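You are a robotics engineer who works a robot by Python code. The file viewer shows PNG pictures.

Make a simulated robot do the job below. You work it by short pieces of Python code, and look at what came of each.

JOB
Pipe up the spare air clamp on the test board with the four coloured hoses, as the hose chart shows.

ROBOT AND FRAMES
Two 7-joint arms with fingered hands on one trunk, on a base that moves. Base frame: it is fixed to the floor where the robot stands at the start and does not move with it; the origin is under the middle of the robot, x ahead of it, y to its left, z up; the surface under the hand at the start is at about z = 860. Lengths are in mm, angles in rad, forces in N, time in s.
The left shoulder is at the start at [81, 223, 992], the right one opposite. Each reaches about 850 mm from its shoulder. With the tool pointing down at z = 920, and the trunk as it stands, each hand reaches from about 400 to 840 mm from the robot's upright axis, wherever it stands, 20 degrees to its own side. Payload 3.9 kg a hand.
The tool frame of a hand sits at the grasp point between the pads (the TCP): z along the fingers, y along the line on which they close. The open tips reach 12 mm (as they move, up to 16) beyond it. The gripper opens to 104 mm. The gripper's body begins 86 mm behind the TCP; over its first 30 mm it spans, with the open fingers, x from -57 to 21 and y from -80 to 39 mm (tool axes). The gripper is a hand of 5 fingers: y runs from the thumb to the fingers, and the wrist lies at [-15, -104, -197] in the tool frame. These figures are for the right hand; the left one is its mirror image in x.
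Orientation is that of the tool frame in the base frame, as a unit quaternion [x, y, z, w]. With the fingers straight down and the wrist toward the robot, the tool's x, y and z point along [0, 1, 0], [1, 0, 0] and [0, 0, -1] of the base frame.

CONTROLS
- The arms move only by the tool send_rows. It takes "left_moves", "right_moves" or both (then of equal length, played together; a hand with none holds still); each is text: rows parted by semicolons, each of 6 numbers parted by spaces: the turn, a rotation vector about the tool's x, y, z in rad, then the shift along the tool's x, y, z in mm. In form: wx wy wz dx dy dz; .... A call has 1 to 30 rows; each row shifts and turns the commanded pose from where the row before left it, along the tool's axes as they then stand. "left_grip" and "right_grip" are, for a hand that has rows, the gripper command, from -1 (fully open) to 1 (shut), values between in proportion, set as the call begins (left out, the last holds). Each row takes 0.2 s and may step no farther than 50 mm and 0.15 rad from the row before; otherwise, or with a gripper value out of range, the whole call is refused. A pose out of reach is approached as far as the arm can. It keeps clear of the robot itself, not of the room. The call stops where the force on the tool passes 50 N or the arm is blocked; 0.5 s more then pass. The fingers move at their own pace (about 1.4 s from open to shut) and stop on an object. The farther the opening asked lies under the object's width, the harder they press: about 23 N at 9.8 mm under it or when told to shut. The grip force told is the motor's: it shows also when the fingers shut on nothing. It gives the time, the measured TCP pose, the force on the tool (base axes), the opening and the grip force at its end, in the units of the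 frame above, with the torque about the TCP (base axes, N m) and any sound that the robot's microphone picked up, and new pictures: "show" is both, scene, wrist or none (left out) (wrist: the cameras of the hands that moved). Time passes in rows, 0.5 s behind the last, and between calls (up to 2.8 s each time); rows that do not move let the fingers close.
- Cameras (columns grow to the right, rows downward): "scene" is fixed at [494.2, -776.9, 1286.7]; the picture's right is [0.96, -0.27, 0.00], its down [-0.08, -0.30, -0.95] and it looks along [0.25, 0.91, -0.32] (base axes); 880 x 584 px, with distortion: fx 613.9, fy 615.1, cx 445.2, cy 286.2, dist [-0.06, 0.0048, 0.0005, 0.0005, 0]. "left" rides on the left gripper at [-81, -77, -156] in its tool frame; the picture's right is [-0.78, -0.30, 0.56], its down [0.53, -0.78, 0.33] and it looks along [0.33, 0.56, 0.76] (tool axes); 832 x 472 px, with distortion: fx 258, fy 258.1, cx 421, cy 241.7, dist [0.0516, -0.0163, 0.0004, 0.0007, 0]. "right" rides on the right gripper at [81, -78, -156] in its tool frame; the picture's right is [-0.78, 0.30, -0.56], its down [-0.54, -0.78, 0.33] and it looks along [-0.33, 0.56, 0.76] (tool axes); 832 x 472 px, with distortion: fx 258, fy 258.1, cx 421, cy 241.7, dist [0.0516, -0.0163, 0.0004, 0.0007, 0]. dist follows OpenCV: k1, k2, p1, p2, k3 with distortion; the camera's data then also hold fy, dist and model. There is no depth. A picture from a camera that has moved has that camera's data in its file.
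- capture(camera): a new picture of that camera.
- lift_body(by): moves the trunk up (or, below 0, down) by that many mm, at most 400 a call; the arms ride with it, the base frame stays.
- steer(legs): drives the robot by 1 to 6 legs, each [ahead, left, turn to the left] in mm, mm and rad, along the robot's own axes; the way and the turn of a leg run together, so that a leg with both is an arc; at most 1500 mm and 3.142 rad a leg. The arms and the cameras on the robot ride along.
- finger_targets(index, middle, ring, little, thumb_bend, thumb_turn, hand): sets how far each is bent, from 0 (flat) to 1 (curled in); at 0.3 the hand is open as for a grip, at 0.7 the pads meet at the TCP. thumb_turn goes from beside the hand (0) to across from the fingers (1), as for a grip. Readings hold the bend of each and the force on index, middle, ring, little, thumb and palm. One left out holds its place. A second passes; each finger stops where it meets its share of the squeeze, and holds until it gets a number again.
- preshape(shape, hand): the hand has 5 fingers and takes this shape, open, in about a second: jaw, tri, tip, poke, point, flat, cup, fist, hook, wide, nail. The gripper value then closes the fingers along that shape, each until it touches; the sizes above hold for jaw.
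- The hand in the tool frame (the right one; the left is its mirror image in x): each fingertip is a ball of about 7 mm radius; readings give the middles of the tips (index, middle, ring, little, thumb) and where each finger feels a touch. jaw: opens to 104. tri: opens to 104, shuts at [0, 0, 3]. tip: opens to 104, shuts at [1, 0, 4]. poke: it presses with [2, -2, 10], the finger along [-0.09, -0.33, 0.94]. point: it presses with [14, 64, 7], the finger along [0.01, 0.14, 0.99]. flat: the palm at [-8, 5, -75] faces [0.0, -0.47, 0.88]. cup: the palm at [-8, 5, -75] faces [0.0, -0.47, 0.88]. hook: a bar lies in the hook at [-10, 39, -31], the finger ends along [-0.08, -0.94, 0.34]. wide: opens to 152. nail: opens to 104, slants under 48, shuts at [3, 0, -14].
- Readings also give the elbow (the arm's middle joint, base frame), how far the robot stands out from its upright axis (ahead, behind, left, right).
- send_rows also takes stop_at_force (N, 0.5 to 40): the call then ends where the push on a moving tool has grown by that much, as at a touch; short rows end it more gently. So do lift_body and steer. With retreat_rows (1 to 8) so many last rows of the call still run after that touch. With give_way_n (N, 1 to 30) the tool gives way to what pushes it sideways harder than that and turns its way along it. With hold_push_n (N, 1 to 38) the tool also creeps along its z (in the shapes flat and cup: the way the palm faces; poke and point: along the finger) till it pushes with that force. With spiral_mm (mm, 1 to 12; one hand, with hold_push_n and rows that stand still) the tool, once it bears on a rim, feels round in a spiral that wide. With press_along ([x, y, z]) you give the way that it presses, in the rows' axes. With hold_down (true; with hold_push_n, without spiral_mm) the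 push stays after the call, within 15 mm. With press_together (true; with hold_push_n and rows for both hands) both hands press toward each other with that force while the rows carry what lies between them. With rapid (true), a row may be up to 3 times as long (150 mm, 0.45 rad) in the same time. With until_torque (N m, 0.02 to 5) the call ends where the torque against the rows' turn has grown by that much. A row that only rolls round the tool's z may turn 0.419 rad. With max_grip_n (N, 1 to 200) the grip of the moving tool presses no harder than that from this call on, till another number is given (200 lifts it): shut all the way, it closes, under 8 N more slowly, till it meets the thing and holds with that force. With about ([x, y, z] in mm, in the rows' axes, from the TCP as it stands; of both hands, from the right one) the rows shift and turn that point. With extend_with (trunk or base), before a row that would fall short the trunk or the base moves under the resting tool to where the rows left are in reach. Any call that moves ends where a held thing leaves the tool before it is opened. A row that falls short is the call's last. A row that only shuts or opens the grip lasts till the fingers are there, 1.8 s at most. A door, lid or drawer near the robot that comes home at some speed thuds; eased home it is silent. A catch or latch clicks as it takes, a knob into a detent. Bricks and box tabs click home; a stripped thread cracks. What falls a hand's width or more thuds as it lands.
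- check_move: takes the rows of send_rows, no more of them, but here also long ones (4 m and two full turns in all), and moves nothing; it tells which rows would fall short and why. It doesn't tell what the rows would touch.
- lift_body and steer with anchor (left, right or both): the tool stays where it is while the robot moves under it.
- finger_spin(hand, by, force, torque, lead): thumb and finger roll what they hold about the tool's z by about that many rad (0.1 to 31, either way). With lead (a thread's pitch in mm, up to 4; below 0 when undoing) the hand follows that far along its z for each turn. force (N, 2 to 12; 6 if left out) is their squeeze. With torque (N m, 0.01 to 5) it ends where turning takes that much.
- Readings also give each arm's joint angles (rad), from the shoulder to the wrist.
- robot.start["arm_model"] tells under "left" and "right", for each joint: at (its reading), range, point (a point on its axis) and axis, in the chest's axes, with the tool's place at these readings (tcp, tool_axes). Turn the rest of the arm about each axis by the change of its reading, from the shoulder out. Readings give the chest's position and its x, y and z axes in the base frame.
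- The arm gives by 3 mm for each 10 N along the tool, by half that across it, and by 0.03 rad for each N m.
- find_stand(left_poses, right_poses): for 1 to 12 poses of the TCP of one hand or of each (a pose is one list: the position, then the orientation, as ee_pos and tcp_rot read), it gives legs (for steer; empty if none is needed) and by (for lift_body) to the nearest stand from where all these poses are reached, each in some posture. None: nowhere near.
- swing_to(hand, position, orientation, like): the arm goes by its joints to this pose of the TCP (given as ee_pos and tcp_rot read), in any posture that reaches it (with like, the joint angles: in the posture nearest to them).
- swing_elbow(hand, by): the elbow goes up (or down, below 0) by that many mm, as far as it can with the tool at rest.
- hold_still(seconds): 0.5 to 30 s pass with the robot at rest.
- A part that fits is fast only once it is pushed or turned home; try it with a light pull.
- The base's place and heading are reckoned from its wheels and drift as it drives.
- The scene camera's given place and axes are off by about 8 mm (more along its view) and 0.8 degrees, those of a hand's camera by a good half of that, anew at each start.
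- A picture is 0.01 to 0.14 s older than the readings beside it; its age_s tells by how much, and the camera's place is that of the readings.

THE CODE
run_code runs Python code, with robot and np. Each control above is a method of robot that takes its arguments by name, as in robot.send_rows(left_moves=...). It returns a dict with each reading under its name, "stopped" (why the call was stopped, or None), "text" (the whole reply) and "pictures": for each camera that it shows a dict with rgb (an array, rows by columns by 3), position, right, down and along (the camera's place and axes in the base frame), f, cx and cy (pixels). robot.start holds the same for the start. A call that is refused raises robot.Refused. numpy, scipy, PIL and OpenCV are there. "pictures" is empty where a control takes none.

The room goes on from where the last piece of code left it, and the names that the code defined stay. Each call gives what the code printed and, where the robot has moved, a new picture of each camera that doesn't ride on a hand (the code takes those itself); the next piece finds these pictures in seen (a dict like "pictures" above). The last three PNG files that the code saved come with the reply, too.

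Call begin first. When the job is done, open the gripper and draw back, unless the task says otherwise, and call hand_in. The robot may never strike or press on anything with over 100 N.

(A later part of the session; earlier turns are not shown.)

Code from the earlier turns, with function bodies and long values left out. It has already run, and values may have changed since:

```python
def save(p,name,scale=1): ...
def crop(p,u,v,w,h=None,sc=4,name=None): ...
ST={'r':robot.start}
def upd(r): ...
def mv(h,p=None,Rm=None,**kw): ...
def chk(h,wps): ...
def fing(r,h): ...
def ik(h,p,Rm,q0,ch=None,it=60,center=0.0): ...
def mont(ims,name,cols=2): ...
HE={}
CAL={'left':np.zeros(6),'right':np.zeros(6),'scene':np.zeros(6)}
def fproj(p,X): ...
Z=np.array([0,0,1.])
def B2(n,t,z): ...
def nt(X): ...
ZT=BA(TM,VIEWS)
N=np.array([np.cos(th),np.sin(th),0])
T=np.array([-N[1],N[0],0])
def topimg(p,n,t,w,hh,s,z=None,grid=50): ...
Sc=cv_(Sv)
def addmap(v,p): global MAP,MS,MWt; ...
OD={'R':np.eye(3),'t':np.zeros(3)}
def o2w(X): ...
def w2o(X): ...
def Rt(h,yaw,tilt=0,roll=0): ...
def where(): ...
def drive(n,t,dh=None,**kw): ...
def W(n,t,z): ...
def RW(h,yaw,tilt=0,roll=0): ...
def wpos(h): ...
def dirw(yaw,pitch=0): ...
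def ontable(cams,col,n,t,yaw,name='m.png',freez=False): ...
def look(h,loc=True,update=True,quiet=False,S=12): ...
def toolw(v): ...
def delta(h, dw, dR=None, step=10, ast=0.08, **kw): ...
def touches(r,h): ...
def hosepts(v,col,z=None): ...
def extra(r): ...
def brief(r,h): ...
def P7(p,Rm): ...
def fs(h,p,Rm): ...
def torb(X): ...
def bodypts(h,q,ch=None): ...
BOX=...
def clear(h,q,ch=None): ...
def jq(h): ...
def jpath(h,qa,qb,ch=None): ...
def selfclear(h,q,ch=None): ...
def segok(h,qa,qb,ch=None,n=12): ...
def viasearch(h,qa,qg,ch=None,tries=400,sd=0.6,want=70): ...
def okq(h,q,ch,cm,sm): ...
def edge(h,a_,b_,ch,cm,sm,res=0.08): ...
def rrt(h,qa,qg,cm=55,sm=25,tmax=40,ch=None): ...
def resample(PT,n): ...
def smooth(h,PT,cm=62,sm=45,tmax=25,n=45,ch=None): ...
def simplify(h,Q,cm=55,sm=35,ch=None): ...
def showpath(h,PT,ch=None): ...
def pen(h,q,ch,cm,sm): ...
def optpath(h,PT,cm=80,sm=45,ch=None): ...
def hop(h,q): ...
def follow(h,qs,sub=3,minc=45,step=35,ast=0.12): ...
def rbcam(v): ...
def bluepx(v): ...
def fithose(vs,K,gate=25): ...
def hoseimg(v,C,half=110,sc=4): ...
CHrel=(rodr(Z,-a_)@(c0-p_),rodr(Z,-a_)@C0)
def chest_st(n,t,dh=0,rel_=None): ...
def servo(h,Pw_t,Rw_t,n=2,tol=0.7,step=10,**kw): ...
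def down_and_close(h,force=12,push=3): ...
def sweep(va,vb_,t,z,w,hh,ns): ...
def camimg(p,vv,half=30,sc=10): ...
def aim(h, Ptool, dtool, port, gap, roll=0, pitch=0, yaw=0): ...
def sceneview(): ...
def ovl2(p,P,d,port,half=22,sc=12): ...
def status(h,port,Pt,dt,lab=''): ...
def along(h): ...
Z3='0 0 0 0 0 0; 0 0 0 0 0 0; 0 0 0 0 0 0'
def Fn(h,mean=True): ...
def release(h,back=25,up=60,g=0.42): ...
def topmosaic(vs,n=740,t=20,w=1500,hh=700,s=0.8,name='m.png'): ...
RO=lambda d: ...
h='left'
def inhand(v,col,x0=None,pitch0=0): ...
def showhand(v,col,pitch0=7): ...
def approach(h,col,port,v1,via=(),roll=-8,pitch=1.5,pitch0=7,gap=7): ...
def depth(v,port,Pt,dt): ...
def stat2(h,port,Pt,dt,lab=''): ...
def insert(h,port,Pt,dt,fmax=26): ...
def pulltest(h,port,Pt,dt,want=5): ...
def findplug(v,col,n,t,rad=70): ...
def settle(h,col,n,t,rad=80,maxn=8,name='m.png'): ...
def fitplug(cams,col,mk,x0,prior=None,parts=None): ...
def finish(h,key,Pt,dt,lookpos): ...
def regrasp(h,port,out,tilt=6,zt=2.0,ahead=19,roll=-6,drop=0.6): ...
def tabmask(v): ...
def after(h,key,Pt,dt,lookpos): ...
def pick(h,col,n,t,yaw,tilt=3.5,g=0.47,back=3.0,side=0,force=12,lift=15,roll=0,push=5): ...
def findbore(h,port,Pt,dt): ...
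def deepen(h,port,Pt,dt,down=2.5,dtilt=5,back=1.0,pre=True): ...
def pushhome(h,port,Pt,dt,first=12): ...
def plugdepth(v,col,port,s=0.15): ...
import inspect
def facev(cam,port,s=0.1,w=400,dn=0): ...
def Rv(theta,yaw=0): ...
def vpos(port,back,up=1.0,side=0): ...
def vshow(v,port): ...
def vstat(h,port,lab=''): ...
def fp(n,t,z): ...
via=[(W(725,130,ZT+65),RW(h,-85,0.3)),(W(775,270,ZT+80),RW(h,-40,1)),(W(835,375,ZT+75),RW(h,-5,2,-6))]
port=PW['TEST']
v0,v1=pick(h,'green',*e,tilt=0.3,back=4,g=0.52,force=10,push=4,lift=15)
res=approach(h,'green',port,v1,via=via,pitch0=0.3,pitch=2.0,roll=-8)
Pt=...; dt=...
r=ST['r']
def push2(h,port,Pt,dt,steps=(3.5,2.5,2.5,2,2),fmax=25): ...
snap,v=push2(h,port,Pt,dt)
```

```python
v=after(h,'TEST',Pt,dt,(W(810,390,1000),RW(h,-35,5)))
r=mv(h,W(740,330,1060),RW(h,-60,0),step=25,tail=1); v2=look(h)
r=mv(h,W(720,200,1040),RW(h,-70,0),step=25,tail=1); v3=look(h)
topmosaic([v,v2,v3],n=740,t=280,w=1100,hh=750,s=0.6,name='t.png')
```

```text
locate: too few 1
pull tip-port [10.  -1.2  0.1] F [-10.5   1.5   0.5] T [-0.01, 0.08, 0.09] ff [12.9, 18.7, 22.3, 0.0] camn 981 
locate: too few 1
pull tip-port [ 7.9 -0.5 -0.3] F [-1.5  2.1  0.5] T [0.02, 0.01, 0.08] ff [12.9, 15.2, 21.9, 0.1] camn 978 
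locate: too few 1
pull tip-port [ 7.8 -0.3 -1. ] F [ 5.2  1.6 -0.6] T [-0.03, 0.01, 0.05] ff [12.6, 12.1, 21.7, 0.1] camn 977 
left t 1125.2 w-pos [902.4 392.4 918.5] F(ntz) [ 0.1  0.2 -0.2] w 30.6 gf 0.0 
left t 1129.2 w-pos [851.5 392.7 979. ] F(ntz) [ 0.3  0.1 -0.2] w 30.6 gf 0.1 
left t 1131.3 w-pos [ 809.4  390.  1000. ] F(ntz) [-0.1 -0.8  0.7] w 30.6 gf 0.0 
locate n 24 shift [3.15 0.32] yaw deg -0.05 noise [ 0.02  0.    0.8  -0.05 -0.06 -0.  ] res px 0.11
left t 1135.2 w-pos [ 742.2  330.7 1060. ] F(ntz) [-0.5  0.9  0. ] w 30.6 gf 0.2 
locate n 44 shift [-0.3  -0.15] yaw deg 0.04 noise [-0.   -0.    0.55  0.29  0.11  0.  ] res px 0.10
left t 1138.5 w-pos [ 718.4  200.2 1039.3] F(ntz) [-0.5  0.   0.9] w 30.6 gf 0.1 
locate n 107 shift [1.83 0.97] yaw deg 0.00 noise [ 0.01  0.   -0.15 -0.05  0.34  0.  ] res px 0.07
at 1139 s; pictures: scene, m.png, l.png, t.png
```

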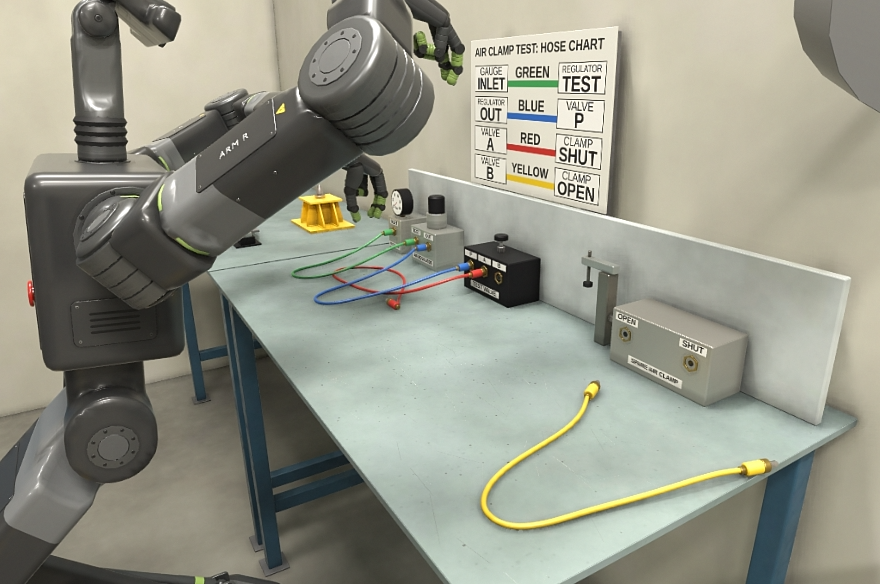

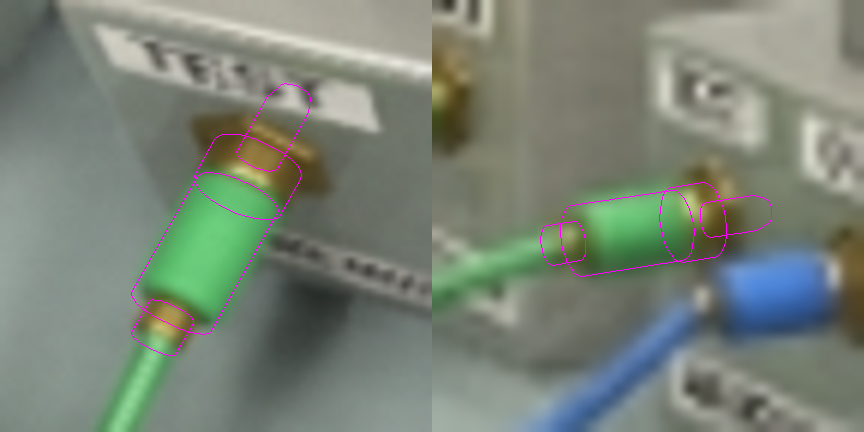

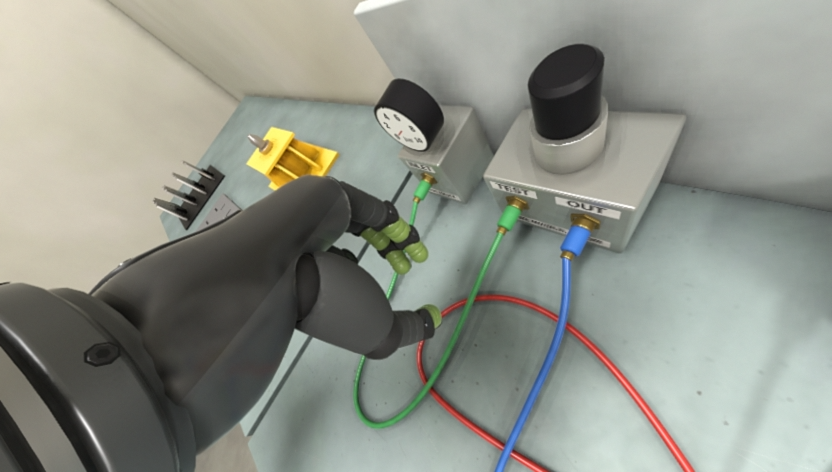

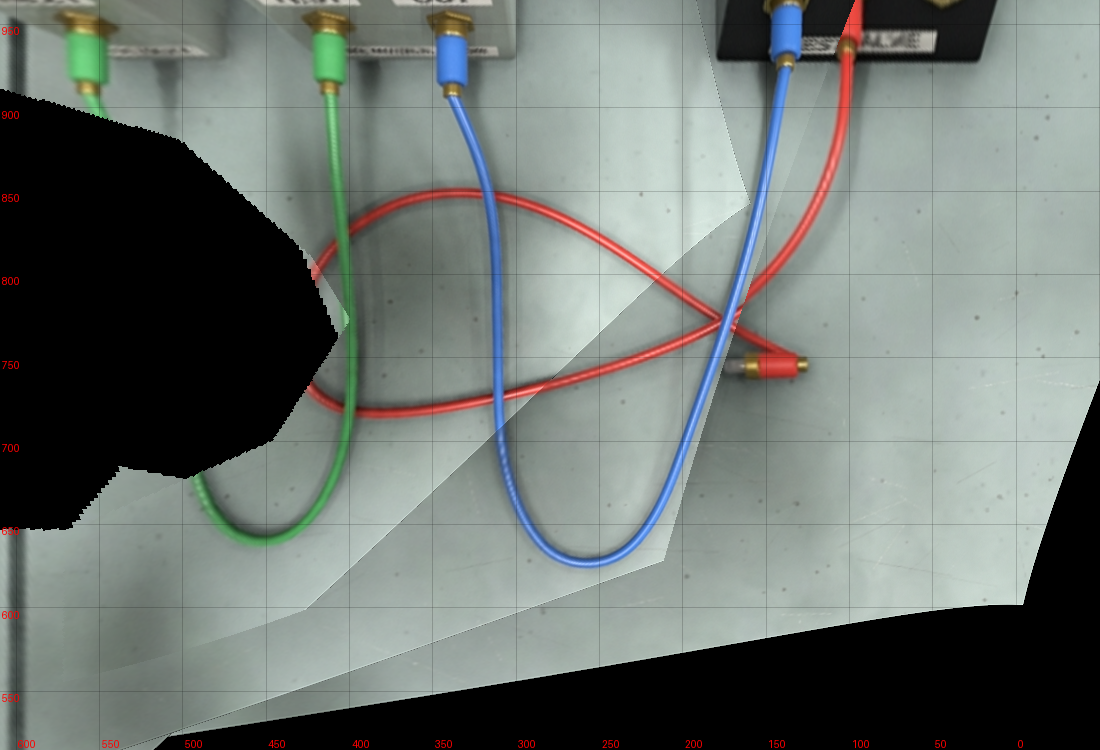

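```python
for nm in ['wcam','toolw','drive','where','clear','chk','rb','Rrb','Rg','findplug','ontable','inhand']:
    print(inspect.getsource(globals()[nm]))
print(jq('left'),jq('right'),wpos('right')); where()
for hh in ('left','right'): print([ (np.round(j['range'],2).tolist(),np.round(j['axis'],1).tolist()) for j in robot.start['arm_model'][hh]['joints']] if 'joints' in robot.start['arm_model'][hh] else robot.start['arm_model'][hh])
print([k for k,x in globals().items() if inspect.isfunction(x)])
```

```text
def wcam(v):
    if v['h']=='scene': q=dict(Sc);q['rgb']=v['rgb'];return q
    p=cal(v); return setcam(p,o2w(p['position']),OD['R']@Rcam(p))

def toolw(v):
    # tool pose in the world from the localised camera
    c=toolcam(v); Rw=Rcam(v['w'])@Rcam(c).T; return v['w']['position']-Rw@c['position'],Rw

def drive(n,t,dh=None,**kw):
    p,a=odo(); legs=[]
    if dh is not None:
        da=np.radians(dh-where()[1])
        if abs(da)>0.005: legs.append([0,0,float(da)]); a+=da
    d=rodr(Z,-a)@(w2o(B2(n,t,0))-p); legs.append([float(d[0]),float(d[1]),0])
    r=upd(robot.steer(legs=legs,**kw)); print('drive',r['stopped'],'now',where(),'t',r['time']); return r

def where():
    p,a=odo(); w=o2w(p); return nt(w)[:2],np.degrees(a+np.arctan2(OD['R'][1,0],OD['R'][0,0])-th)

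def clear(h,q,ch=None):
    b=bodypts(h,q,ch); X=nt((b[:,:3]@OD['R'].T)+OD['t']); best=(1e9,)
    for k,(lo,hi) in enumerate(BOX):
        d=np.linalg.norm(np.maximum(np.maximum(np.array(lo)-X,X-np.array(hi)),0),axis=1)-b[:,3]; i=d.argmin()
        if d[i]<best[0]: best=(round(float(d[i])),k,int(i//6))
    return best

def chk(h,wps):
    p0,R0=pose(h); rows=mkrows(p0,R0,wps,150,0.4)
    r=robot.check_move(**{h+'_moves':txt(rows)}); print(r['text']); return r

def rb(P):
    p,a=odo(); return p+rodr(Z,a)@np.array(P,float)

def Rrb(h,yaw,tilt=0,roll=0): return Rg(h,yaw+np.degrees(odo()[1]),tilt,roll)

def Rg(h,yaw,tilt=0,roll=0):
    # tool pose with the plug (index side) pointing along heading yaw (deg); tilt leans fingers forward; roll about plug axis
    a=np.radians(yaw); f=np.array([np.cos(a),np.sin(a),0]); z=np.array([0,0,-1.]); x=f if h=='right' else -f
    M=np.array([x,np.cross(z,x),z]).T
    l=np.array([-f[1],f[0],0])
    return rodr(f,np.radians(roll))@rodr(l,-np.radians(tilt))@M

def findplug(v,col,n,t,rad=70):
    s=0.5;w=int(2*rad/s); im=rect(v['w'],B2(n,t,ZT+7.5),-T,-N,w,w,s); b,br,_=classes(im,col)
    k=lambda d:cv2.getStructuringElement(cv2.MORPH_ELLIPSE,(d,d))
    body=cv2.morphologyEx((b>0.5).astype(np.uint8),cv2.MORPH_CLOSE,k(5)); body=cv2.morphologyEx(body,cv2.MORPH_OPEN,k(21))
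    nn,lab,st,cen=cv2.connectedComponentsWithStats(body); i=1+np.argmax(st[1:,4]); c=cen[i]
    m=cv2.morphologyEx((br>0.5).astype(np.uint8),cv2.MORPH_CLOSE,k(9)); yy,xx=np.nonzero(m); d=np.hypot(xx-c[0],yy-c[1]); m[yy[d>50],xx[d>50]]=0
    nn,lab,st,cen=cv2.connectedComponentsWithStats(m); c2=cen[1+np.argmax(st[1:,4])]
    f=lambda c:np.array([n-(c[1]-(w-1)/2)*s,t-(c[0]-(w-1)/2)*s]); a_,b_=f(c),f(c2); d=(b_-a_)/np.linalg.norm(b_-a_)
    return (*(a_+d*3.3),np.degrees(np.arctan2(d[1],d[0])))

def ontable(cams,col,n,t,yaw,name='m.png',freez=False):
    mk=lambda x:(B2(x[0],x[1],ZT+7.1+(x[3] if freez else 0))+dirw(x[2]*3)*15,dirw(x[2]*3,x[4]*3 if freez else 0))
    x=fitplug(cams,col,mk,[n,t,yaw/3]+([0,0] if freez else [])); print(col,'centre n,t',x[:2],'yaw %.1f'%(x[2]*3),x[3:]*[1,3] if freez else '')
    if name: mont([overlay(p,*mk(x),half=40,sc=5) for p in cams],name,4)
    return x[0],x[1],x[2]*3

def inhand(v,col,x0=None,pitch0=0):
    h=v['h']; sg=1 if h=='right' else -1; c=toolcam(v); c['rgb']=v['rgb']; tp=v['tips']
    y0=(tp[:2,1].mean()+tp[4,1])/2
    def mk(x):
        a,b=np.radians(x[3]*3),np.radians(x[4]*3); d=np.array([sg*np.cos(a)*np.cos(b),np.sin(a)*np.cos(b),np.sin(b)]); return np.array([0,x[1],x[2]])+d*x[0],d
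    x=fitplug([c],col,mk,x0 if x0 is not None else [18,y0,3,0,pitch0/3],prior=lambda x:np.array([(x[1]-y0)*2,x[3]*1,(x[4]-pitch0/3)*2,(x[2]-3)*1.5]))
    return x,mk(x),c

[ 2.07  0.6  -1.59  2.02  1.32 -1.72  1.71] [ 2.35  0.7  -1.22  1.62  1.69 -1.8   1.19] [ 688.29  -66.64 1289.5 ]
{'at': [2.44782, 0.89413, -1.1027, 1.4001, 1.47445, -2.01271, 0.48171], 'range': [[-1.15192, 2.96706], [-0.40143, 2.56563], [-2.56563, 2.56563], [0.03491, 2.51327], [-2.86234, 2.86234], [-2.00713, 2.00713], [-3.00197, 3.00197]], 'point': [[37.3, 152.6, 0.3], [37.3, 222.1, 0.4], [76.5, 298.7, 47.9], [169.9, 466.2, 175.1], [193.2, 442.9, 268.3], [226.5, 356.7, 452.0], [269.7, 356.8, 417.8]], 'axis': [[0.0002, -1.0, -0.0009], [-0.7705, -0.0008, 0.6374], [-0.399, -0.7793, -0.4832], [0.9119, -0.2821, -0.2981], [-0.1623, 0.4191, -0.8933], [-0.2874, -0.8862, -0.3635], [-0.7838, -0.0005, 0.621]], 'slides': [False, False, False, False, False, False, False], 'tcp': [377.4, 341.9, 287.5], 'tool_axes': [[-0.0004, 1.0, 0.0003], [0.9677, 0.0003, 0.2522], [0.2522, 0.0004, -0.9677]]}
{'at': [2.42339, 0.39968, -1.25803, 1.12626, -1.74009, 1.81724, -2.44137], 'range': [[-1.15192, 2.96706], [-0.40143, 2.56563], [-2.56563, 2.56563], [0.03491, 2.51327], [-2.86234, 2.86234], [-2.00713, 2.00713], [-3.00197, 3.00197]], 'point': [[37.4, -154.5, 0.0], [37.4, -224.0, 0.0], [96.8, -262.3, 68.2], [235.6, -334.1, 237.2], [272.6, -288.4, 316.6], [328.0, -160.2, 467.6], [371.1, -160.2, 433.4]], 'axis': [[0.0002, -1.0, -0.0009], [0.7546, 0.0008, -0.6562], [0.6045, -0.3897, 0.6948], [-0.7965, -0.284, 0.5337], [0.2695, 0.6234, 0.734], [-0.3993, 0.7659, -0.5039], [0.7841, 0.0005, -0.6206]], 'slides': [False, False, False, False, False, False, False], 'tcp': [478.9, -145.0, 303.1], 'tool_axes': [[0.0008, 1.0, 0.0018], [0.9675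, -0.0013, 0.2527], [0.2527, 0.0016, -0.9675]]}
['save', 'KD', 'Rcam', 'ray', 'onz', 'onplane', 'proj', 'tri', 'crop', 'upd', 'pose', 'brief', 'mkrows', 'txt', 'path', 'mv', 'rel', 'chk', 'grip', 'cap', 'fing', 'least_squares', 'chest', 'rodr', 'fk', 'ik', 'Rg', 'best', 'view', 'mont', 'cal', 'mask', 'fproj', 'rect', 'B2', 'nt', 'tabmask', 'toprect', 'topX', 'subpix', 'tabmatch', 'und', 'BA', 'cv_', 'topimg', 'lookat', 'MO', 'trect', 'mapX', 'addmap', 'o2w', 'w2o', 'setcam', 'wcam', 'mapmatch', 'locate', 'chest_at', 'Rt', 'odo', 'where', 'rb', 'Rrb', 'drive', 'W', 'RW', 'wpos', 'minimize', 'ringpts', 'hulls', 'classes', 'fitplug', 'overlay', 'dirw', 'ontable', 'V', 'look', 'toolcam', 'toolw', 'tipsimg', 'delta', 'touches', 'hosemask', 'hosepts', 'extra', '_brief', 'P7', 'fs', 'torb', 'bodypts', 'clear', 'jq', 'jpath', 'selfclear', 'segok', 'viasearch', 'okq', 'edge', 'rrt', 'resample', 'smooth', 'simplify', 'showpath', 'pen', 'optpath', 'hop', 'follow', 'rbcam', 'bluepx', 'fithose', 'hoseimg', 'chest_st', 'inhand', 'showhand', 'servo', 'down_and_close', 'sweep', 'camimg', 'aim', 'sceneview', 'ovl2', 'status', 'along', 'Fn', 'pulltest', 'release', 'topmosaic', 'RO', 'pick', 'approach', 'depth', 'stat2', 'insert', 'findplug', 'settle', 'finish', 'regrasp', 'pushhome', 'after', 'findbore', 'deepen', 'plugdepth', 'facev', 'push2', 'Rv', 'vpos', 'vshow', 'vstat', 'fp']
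at 1139 s; pictures: none, as the robot has not moved
```

```python
print(BOX); print(where(), ST['r']['text'])
```

```text
[((476, -565, 845), (1070, 1800, 863)), ((500, -530, 0), (555, -475, 850)), ((500, 525, 0), (555, 700, 850)), ((476, -2500, 845), (1070, -820, 930)), ((500, -920, 0), (555, -860, 850)), ((1005, -545, 860), (1020, 570, 1045)), ((1065, -3000, 0), (1200, 3000, 2500)), ((720, -800, 1230), (1050, -530, 1500)), ((222, -914, 1246), (302, -834, 1326)), ((650, -2500, 845), (1070, -900, 1250))]
(array([259.67,  76.07]), np.float64(0.5612206668426475)) time: 1139.0
left_ee_pos: [634.0, 394.7, 1039.3]
left_tcp_rot: [0.448, 0.894, -0.001, -0.001]
left_force: [0.3, -0.1, -0.4]
left_mean force: [0.48, 0.1, -0.5]
left_wrist_torque: [0.0, 0.0, 0.0]
left_gripper_width: 30.6
left_grip_force: 0.1
left_shape: tri
left_bend: [0.58, 0.59, 0.95, 0.96, 0.58, 1.0]
left_finger forces: [0.1, 0.1, 0.1, 0.0, 0.0, 0.1]
left_fingertips: [[-8.7, 21.5, 3.8], [9.4, 23.0, 4.0], [25.2, -6.6, -55.9], [36.1, -7.5, -61.7], [0.2, -24.1, 3.3]]
left_joint angles: [2.07, 0.599, -1.592, 2.018, 1.323, -1.723, 1.705]
left_elbow: [396.2, 607.8, 1216.8]
right_ee_pos: [679.0, 129.5, 1289.5]
right_tcp_rot: [0.625, 0.769, 0.085, -0.104]
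right_force: [-0.2, 0.2, -0.3]
right_mean force: [-0.37, -0.05, -0.41]
right_wrist_torque: [0.0, 0.02, 0.01]
right_gripper_width: 96.2
right_grip_force: 0.0
right_shape: tri
right_bend: [0.31, 0.3, 0.95, 0.96, 0.34, 0.97]
right_finger forces: [0.0, 0.0, 0.0, 0.1, 0.0, 0.1]
right_fingertips: [[9.5, 57.5, 2.9], [-9.3, 58.8, 4.0], [-25.5, -6.7, -55.6], [-37.3, -7.7, -61.4], [-0.2, -60.3, 1.5]]
right_joint angles: [2.347, 0.705, -1.222, 1.623, 1.689, -1.796, 1.185]
right_elbow: [571.2, -187.1, 1278.4]
left joints allow a turn about the tool's z of: [4.014, -1.92]
trunk travel left (down, up): [-229.0, 163.0]
robot x, y, heading: [227.5, 144.5, 0.298]
stands out: [520.0, 403.0, 452.0, 498.0]
chest position: [224.0, 147.0, 1111.7]
chest axes: [[0.9519, 0.2904, -0.0981], [-0.2917, 0.9565, 0.0003], [0.094, 0.0283, 0.9952]]
at 1139 s; pictures: none, as the robot has not moved
```

```python
print(CAL, {k:(np.round(x[0],1)) for k,x in HE.items()}, CHrel)
hh='right'; q0=np.array([1.9,0.6,-1.8,1.3,1.2,-1.5,1.9])
def evalp(hh,P,Rw,n,t,dh=0):
    ch=chest_st(n,t,dh); q,e,m,pts=ik(hh,P,Rw,q0,ch,center=0.4)
    b=bodypts(hh,q,ch); X=nt(b[:,:3]); bb=(1e9,)
    for k,(lo,hi) in enumerate(BOX):
        if k==0: continue
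        d=np.linalg.norm(np.maximum(np.maximum(np.array(lo)-X,X-np.array(hi)),0),axis=1)-b[:,3]
        if d.min()<bb[0]: bb=(round(d.min()),k,int(d.argmin()//6))
    return '%s m%.2f e%.3f c%s'%(np.round(q,1).tolist(),m,e,bb)
for (n_,t_,dh) in [(260,76,0),(260,0,0),(260,-80,0),(260,-160,0),(260,-240,0),(240,-80,0),(240,-160,15)]:
    print(n_,t_,dh)
    print('   edge',evalp(hh,B2(830,-555,ZT+8),Rt(hh,-22,0.3),n_,t_,dh))
    print('   OPEN',evalp(hh,B2(908,-278,ZT+54),Rt(hh,0,2,8),n_,t_,dh))
    print('   SHUT',evalp(hh,B2(908,-398,ZT+54),Rt(hh,0,2,8),n_,t_,dh))
```

```text
{'left': array([ 4.31,  4.88,  6.17, -0.01,  0.  , -0.  ]), 'right': array([ 3.9 ,  1.3 ,  2.63, -0.01,  0.  ,  0.  ]), 'scene': array([-10.37,   0.49,   1.84,  -0.01,  -0.01,   0.01])} {'left': array([ -81. ,  -76.9, -155.3]), 'right': array([  81.2,  -77.7, -155.4])} (array([   1.58,    0.09, 1109.8 ]), array([[ 0.99, -0.  ,  0.1 ],
       [ 0.  ,  1.  ,  0.  ],
       [-0.1 , -0.  ,  0.99]]))
260 76 0
   edge [1.6, 0.6, -1.3, 0.1, 0.7, -1.5, 1.6] m0.10 e0.007 c(30, 5, 6)
   OPEN [1.8, 0.5, -1.7, 0.9, 1.2, -1.7, 1.9] m0.31 e0.000 c(28, 5, 6)
   SHUT [1.7, 0.6, -1.5, 0.6, 1.0, -1.6, 1.6] m0.40 e0.000 c(28, 5, 6)
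260 0 0
   edge [1.6, 0.8, -1.6, 0.8, 1.0, -1.7, 1.9] m0.28 e0.000 c(28, 5, 6)
   OPEN [1.8, 0.4, -1.8, 0.9, 1.3, -1.7, 2.0] m0.27 e0.000 c(28, 5, 6)
   SHUT [1.7, 0.6, -1.6, 0.8, 1.1, -1.7, 1.8] m0.33 e0.000 c(28, 5, 6)
260 -80 0
   edge [1.7, 0.7, -1.8, 1.0, 1.2, -1.8, 2.2] m0.20 e0.000 c(28, 5, 6)
   OPEN [1.8, 0.2, -1.8, 0.8, 1.3, -1.8, 2.1] m0.24 e0.000 c(28, 5, 6)
   SHUT [1.8, 0.5, -1.7, 0.9, 1.2, -1.7, 2.0] m0.29 e0.000 c(28, 5, 6)
260 -160 0
   edge [1.8, 0.6, -1.9, 1.1, 1.3, -1.8, 2.4] m0.17 e0.000 c(28, 5, 6)
   OPEN [1.7, -0.0, -1.7, 0.6, 1.3, -1.8, 2.1] m0.20 e0.000 c(28, 5, 6)
   SHUT [1.8, 0.3, -1.8, 0.9, 1.3, -1.8, 2.1] m0.26 e0.000 c(28, 5, 6)
260 -240 0
   edge [1.8, 0.5, -2.0, 1.1, 1.5, -1.9, 2.5] m0.15 e0.000 c(28, 5, 6)
   OPEN [1.7, -0.4, -1.6, 0.0, 1.1, -1.8, 1.9] m0.00 e0.039 c(33, 5, 6)
   SHUT [1.8, 0.1, -1.8, 0.7, 1.3, -1.8, 2.2] m0.22 e0.000 c(28, 5, 6)
240 -80 0
   edge [1.7, 0.6, -1.7, 0.8, 1.1, -1.8, 2.1] m0.22 e0.000 c(28, 5, 6)
   OPEN [1.7, 0.1, -1.7, 0.6, 1.2, -1.8, 2.0] m0.24 e0.000 c(28, 5, 6)
   SHUT [1.7, 0.4, -1.6, 0.7, 1.2, -1.7, 1.9] m0.30 e0.000 c(28, 5, 6)
240 -160 15
   edge [1.8, 1.0, -1.9, 1.3, 1.3, -1.9, 2.4] m0.11 e0.000 c(28, 5, 6)
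   OPEN [1.8, 0.4, -1.9, 1.0, 1.4, -1.8, 2.3] m0.20 e0.000 c(28, 5, 6)
   SHUT [1.8, 0.7, -1.8, 1.1, 1.3, -1.8, 2.2] m0.22 e0.000 c(28, 5, 6)
at 1139 s; pictures: none, as the robot has not moved
```

```python
r=mv('left',W(720,380,1130),RW('left',-75,0),step=30,tail=1); print(extra(r),jq('left'))
drive(258,-40)
h='right'
c=chk(h,[(W(740,-380,1130),RW(h,40,0)),(W(760,-470,1020),RW(h,10,0))])
```

```text
left t 1143.4 w-pos [ 719.8  379.6 1130.3] F(ntz) [-0.   0.2 -0.4] w 30.6 gf 0.0 
[] [ 2.18  1.07 -1.48  1.93  1.42 -1.69  1.05]
drive None now (array([252.98, -37.62]), np.float64(0.44662910781648274)) t 1145.6
every row is in reach
right fingertips at the last pose, as now bent (base frame): [[897.0, -284.0, 1017.0], [881.0, -293.0, 1016.0], [837.0, -241.0, 1076.0], [826.0, -246.0, 1082.0], [836.0, -183.0, 1019.0]]
at 1146 s; pictures: scene
```

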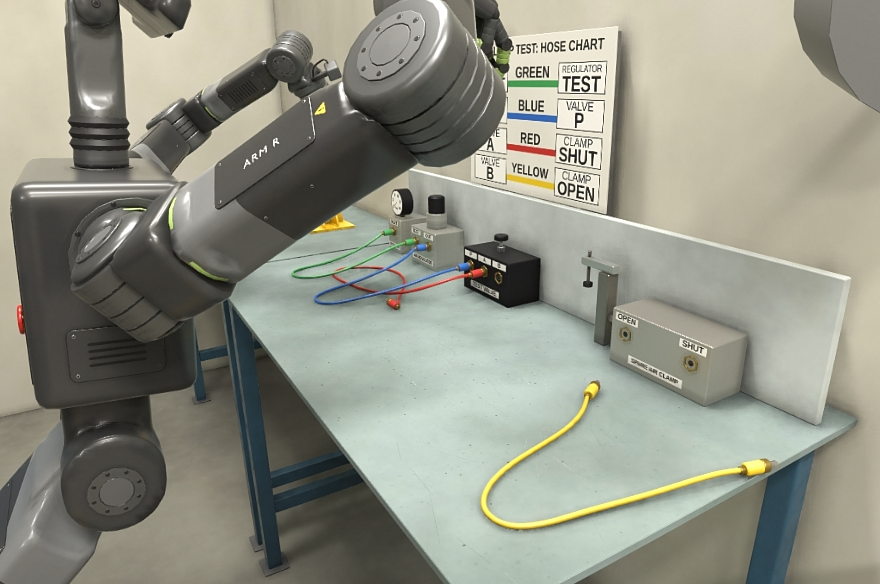

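```python
r=mv(h,W(760,-330,1080),RW(h,45,5),grip=0.5,step=30,tail=1); print(extra(r),jq(h),clear(h,jq(h))); va=look(h,S=20); save(va,'l.png')
r=mv(h,W(790,-500,990),RW(h,0,0),step=25,tail=1); print(extra(r),jq(h),clear(h,jq(h)),nt(o2w(np.array(r[h+'_elbow'])))); vb=look(h,S=20); save(vb,'m.png')
topmosaic([va,vb],n=760,t=-400,w=900,hh=900,s=0.5,name='t.png')
```

```text
right t 1151.3 w-pos [ 759.3 -328.4 1080.9] F(ntz) [0.6 0.6 0. ] w 23.9 gf 0.1 
[] [ 2.07  0.95 -1.54  1.89  1.24 -1.83  1.63] (140, 7, 1)
locate n 88 shift [-1.48 -0.89] yaw deg -0.19 noise [-0.01 -0.   -0.25 -0.41  0.32 -0.01] res px 0.09
right t 1154.1 w-pos [ 790.7 -500.6  991.3] F(ntz) [ 0.5  0.2 -0.4] w 23.9 gf 0.0 
[] [ 1.9   0.95 -1.67  1.41  1.07 -1.93  1.89] (61, 7, 1) [ 496.1  -513.94 1153.5 ]
locate n 22 shift [-0.81  1.28] yaw deg 0.18 noise [-0.    0.01  0.3  -0.06  0.09  0.01] res px 0.09
at 1154 s; pictures: scene, l.png, m.png, t.png
```

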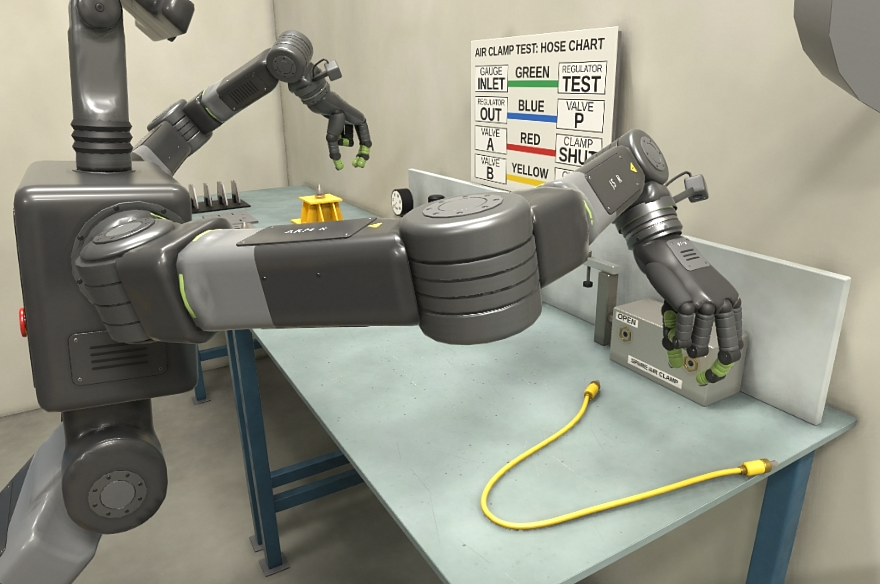

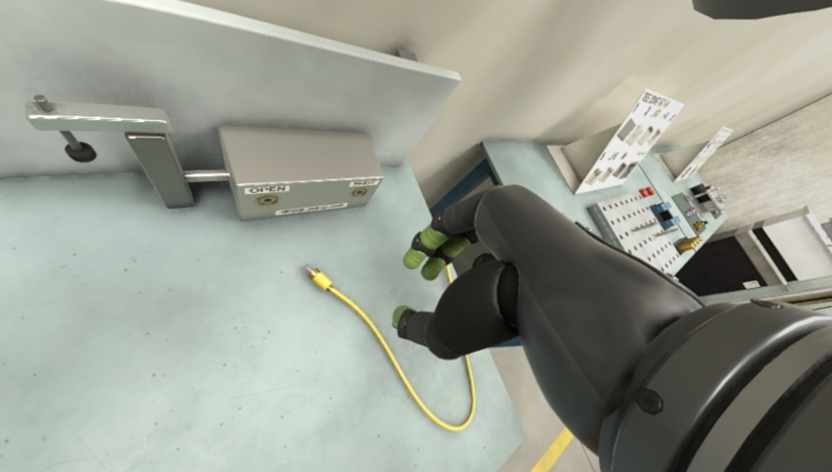

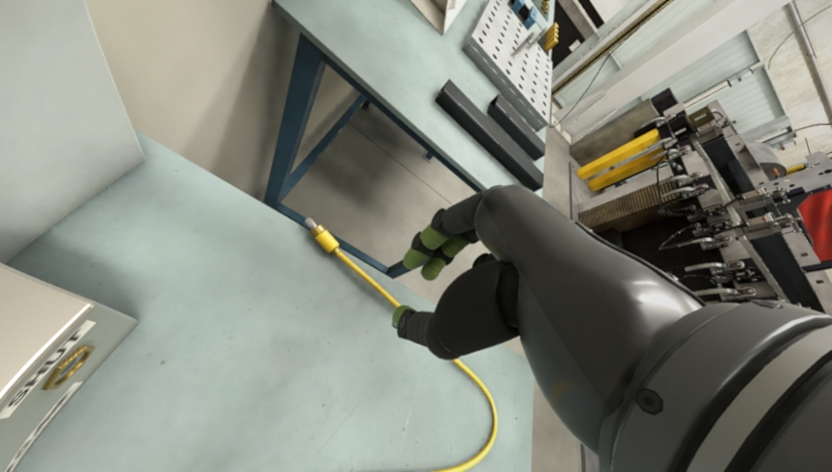

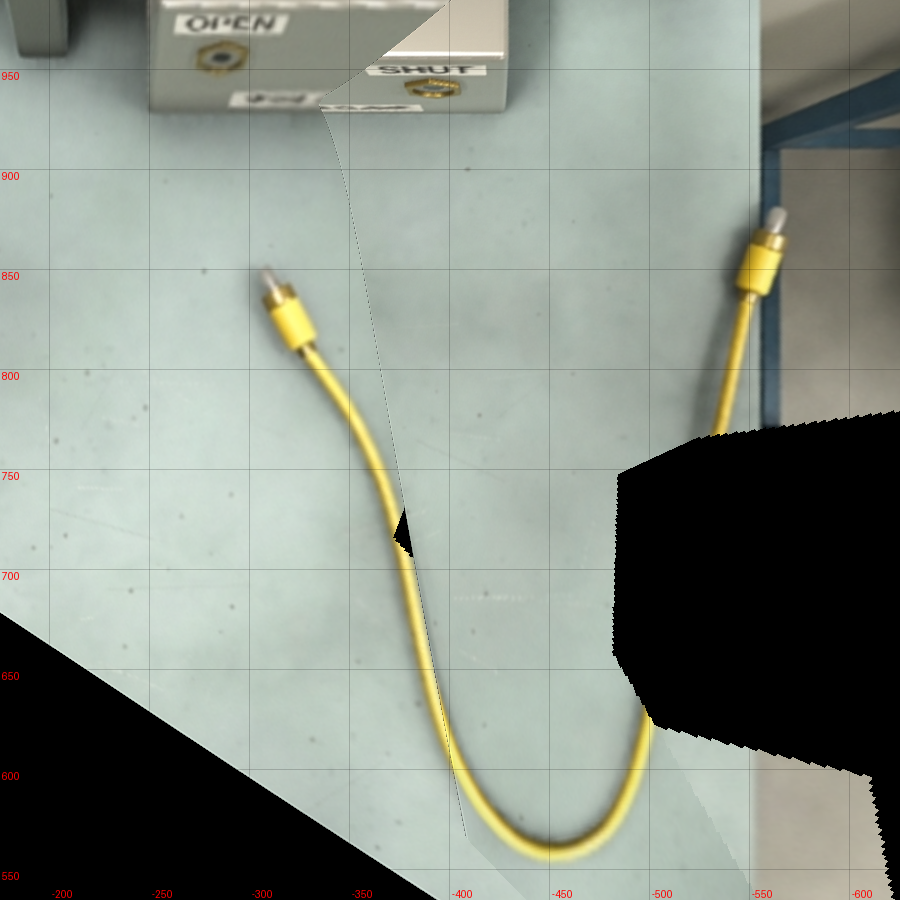

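```python
addmap(vb,vb['w'])
r=mv(h,W(850,-485,ZT+40),RW(h,-17,0.3),grip=0.45,step=20,tail=1); print(extra(r),jq(h)); vc=look(h)
r=delta(h,-Z*22,step=8,quiet=True,tail=1); r=delta(h,-Z*12,step=1.0,stop_at_force=2,quiet=True)
r=upd(robot.send_rows(**{h+'_moves':Z3},hold_push_n=2)); vd=look(h); Pw,Rw=toolw(vd); fing(ST['r'],h); touches(ST['r'],h)
print('tool z above table',Pw[2]-ZT,wpos(h)[2]-ZT,'tip centres',[(Pw+Rw@q)[2].round(1)-ZT for q in vd['tips'][[0,1,4]]],Fn(h))
r=delta(h,Z*40,step=10,quiet=True,tail=1); ve=look(h)
e=ontable([vb['w'],vc['w'],ve['w']],'yellow',852,-554,-17,'m.png',freez=True); save(ve,'l.png')
topimg(vb['w'],850,-550,500,500,0.2,z=ZT,grid=10).save('t.png')
```

```text
right t 1156.3 w-pos [ 848.9 -486.4  901.1] F(ntz) [ 0.8 -0.9 -0.2] w 26.4 gf 0.1 
[] [ 1.72  0.66 -1.71  0.93  1.11 -1.84  2.07]
locate n 13 shift [-0.93 -1.03] yaw deg -0.04 noise [-0.   -0.01  0.64 -0.05  0.19 -0.  ] res px 0.12
right t 1160.1 w-pos [ 848.5 -487.1  872.1] F(ntz) [-1.7  0.4 -0.8] w 30.2 gf 0.0 ["stopped in row 11 (right hand): the force on the tool changed by as much as was asked; the commanded pose now lies on the row's line, as far along as the tool got"]
locate: too few 4
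  tips [[9.1, 21.3, 3.8], [-9.3, 21.9, 3.5], [-25.5, -6.7, -55.6], [-37.3, -7.7, -61.4], [-0.3, -22.0, 2.7]] bend [0.59, 0.59, 0.95, 0.96, 0.59, 1.0] ff [0.0, 1.1, 0.1, 0.0, 2.9, 0.1] w 28.0
   right_touch [None, [-12.8, 20.0, 12.5], None, None, [3.2, -25.2, 12.2]]
tool z above table 9.56490454414427 8.87951228479767 tip centres [np.float64(5.779512284797647), np.float64(5.979512284797579), np.float64(6.87951228479767)] [ 0.24 -0.17  3.89]
locate n 14 shift [0.46 1.35] yaw deg -0.06 noise [ 0.    0.01  0.38 -0.04  0.02 -0.  ] res px 0.11
yellow centre n,t [ 852.88 -551.4 ] yaw -29.9 [  0.15 -13.81]
at 1163 s; pictures: scene, m.png, l.png, t.png
```

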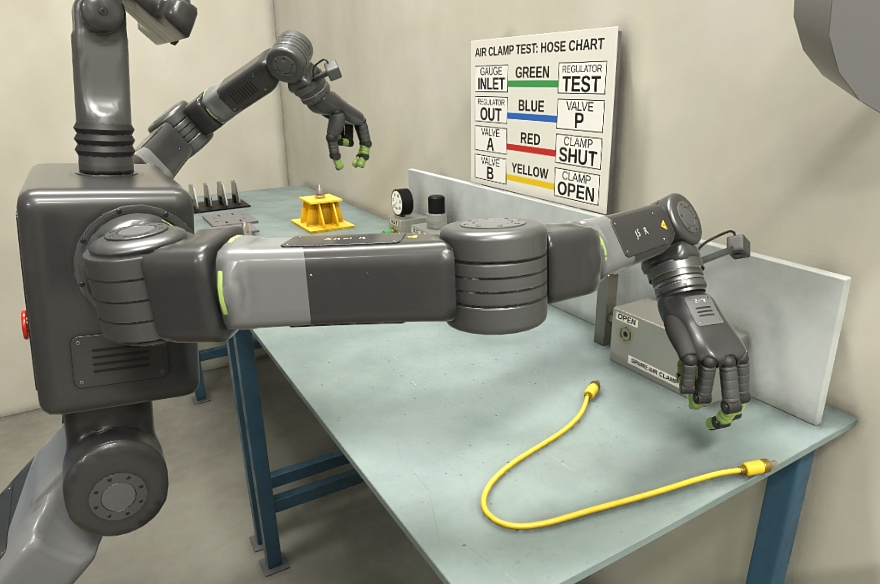

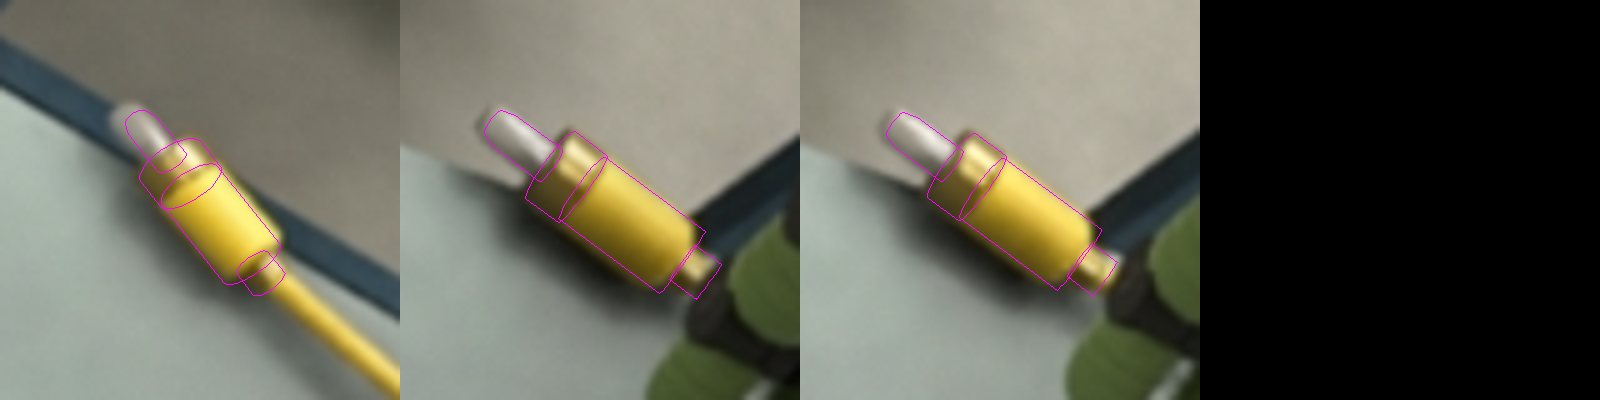

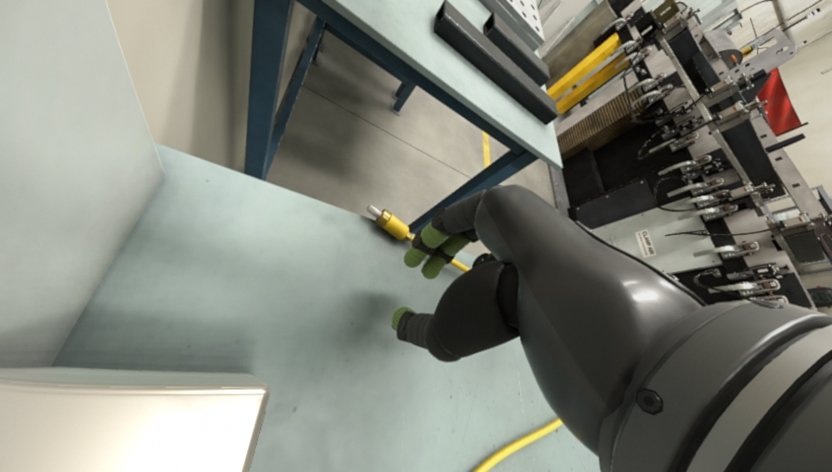

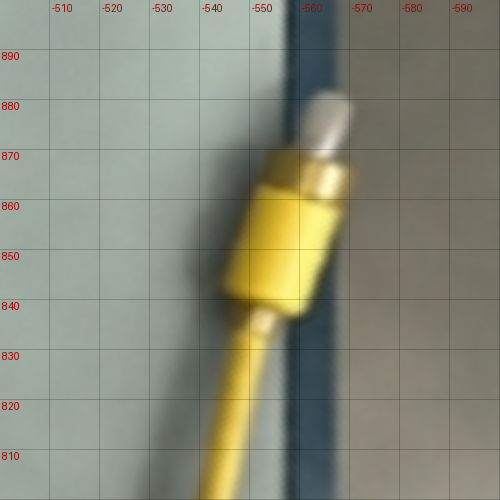

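```python
e=ontable([vb['w'],vc['w'],ve['w']],'yellow',852,-551.5,-20,'t.png')
yaw=e[2]; Rw=Rt(h,yaw,0.3); tgt=B2(e[0],e[1],ZT)-dirw(yaw)*4+dirw(yaw+90)*2.5
r=mv(h,w2o(tgt+Z*45),OD['R'].T@Rw,step=15,tail=1); print(extra(r),jq(h))
v0=servo(h,tgt+Z*30,Rw); Pw,Rw_=toolw(v0)
e2=ontable([v0['w']],'yellow',*e,name=None)
print('plug in tool',(Rw_.T@(B2(e2[0],e2[1],ZT+7)-Pw)).round(1), v0['tips'][[0,1,4]])
mont([crop(v0,407,280,80,80,5),crop(sceneview(),755,455,50,50,8)],'m.png',3)
```

```text
yellow centre n,t [ 852.95 -554.13] yaw -20.5 
right t 1164.3 w-pos [ 849.8 -551.4  905.8] F(ntz) [ 0.  -0.5  1. ] w 27.8 gf 0.1 
[] [ 1.71  0.65 -1.67  0.68  1.05 -1.77  1.9 ]
servo err ntz [ 0.  -0.8  0.3]
yellow centre n,t [ 852.39 -552.87] yaw -20.1 
plug in tool [ 3.3  2.4 22.7] [[  9.1  21.3   3.8]
 [ -8.9  22.    4.6]
 [ -0.3 -22.    2.7]]
at 1167 s; pictures: scene, t.png, m.png
```

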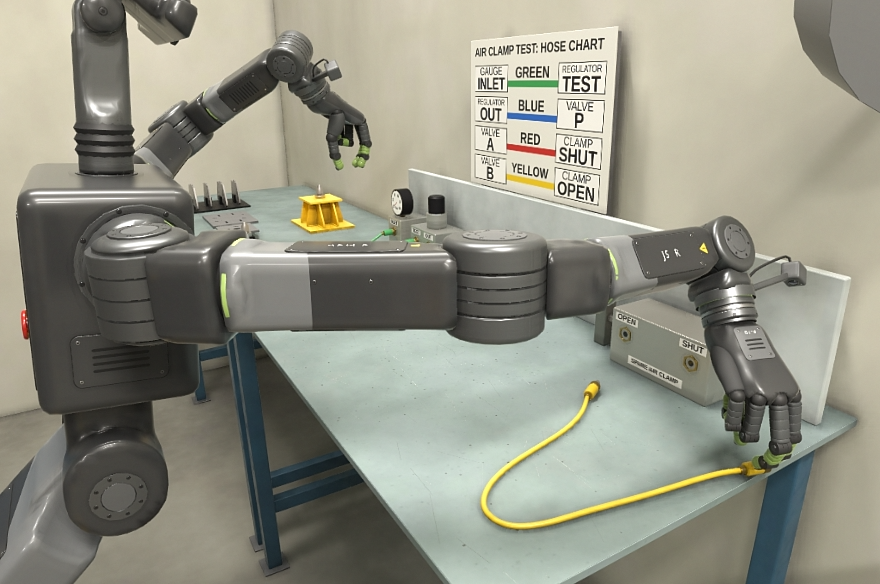

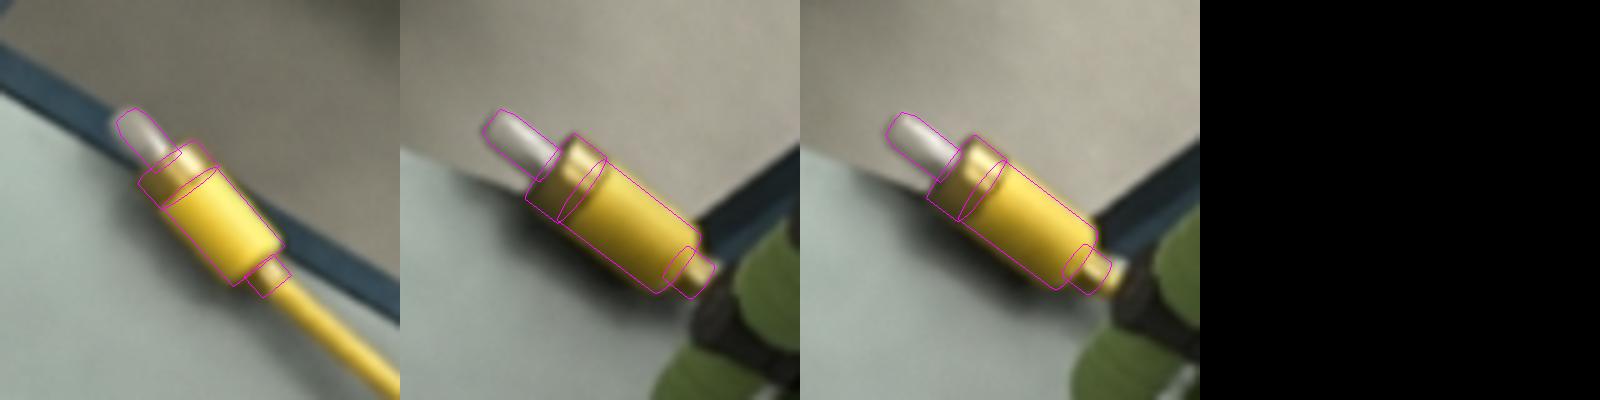

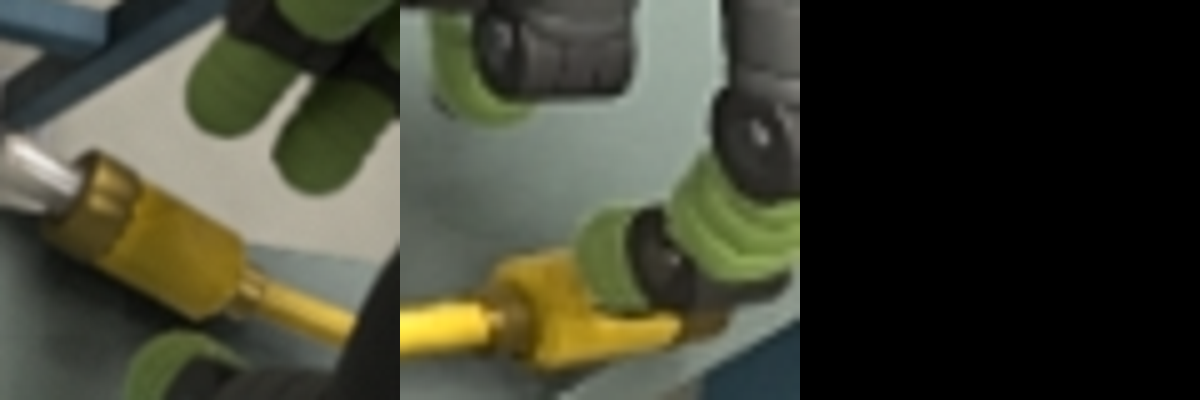

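```python
r=delta(h,-Z*(Pw[2]-ZT-11.0),step=2.5,stop_at_force=2.5,tail=1); v1=look(h,quiet=True); print(toolw(v1)[0][2]-ZT)
r=delta(h,dirw(yaw+90)*32,step=3,tail=1,stop_at_force=6); v2=look(h,quiet=True); print(toolw(v2)[0][2]-ZT); fing(ST['r'],h)
mont([crop(v1,407,280,80,80,5),crop(v2,407,280,80,80,5),crop(sceneview(),745,450,50,50,8)],'m.png',3)
```

```text
right t 1168.5 w-pos [ 848.4 -551.1  875.8] F(ntz) [-0.7 -0.5 -0.1] w 27.8 gf 0.1 
locate: too few 4
13.330832739489551
right t 1171.6 w-pos [ 860.  -519.9  873.8] F(ntz) [-0.5 -0.4  0.1] w 27.8 gf 0.0 
locate: too few 5
10.700006284669257
  tips [[9.1, 21.3, 3.8], [-8.9, 22.0, 4.6], [-25.5, -6.7, -55.6], [-37.3, -7.7, -61.4], [-0.3, -22.0, 2.7]] bend [0.59, 0.59, 0.95, 0.96, 0.59, 1.0] ff [0.1, 0.2, 0.0, 0.1, 0.1, 0.1] w 27.8
at 1172 s; pictures: scene, m.png
```

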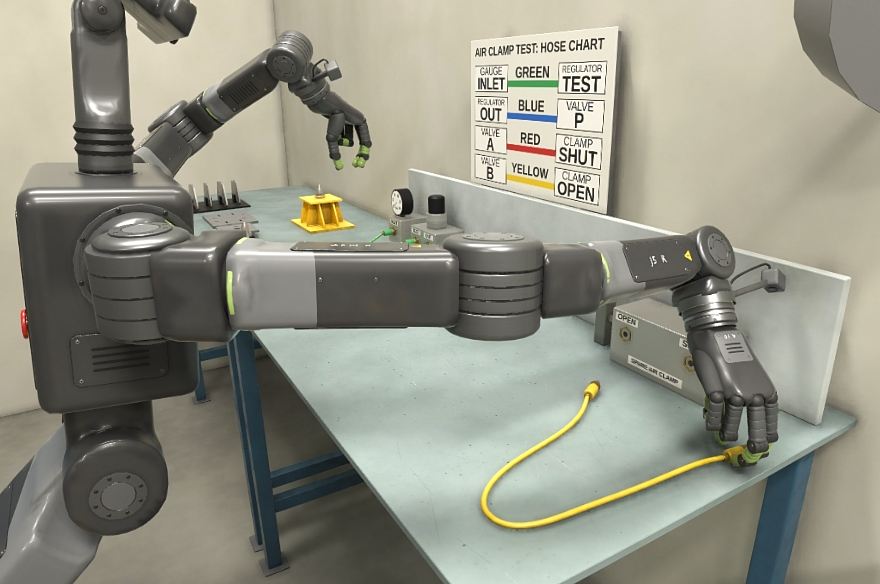

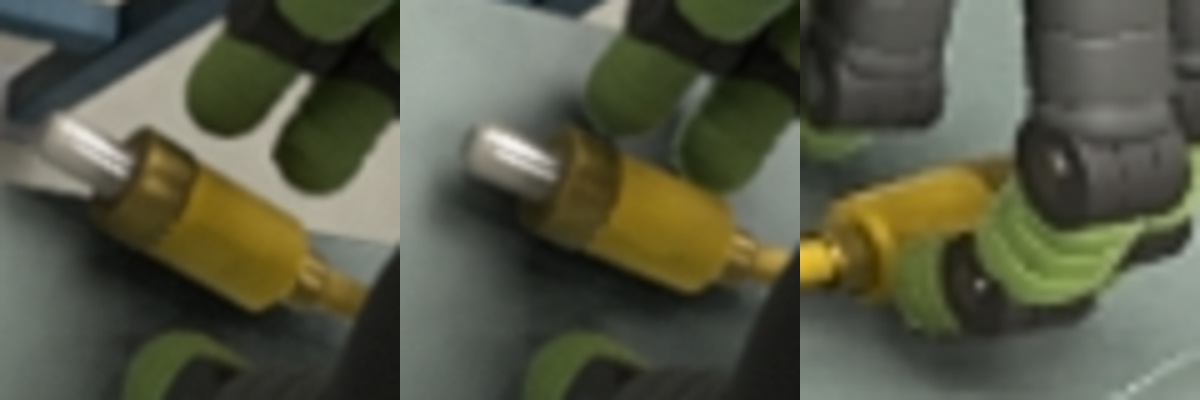

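```python
v2=look(h,quiet=True); Pw,Rw_=toolw(v2); c0=nt(Pw+Rw_@np.array([2,7,4]))
e2=ontable([v2['w']],'yellow',c0[0],c0[1],yaw+8,name='m.png')
pl=Rw_.T@(B2(e2[0],e2[1],ZT+7)-Pw); print('plug in tool',pl.round(1),Pw[2]-ZT)
```

```text
locate: too few 5
yellow centre n,t [ 858.89 -524.55] yaw -12.9 
plug in tool [0.3 4.1 3.7] 10.703065191809287
at 1172 s; pictures: scene, m.png
```

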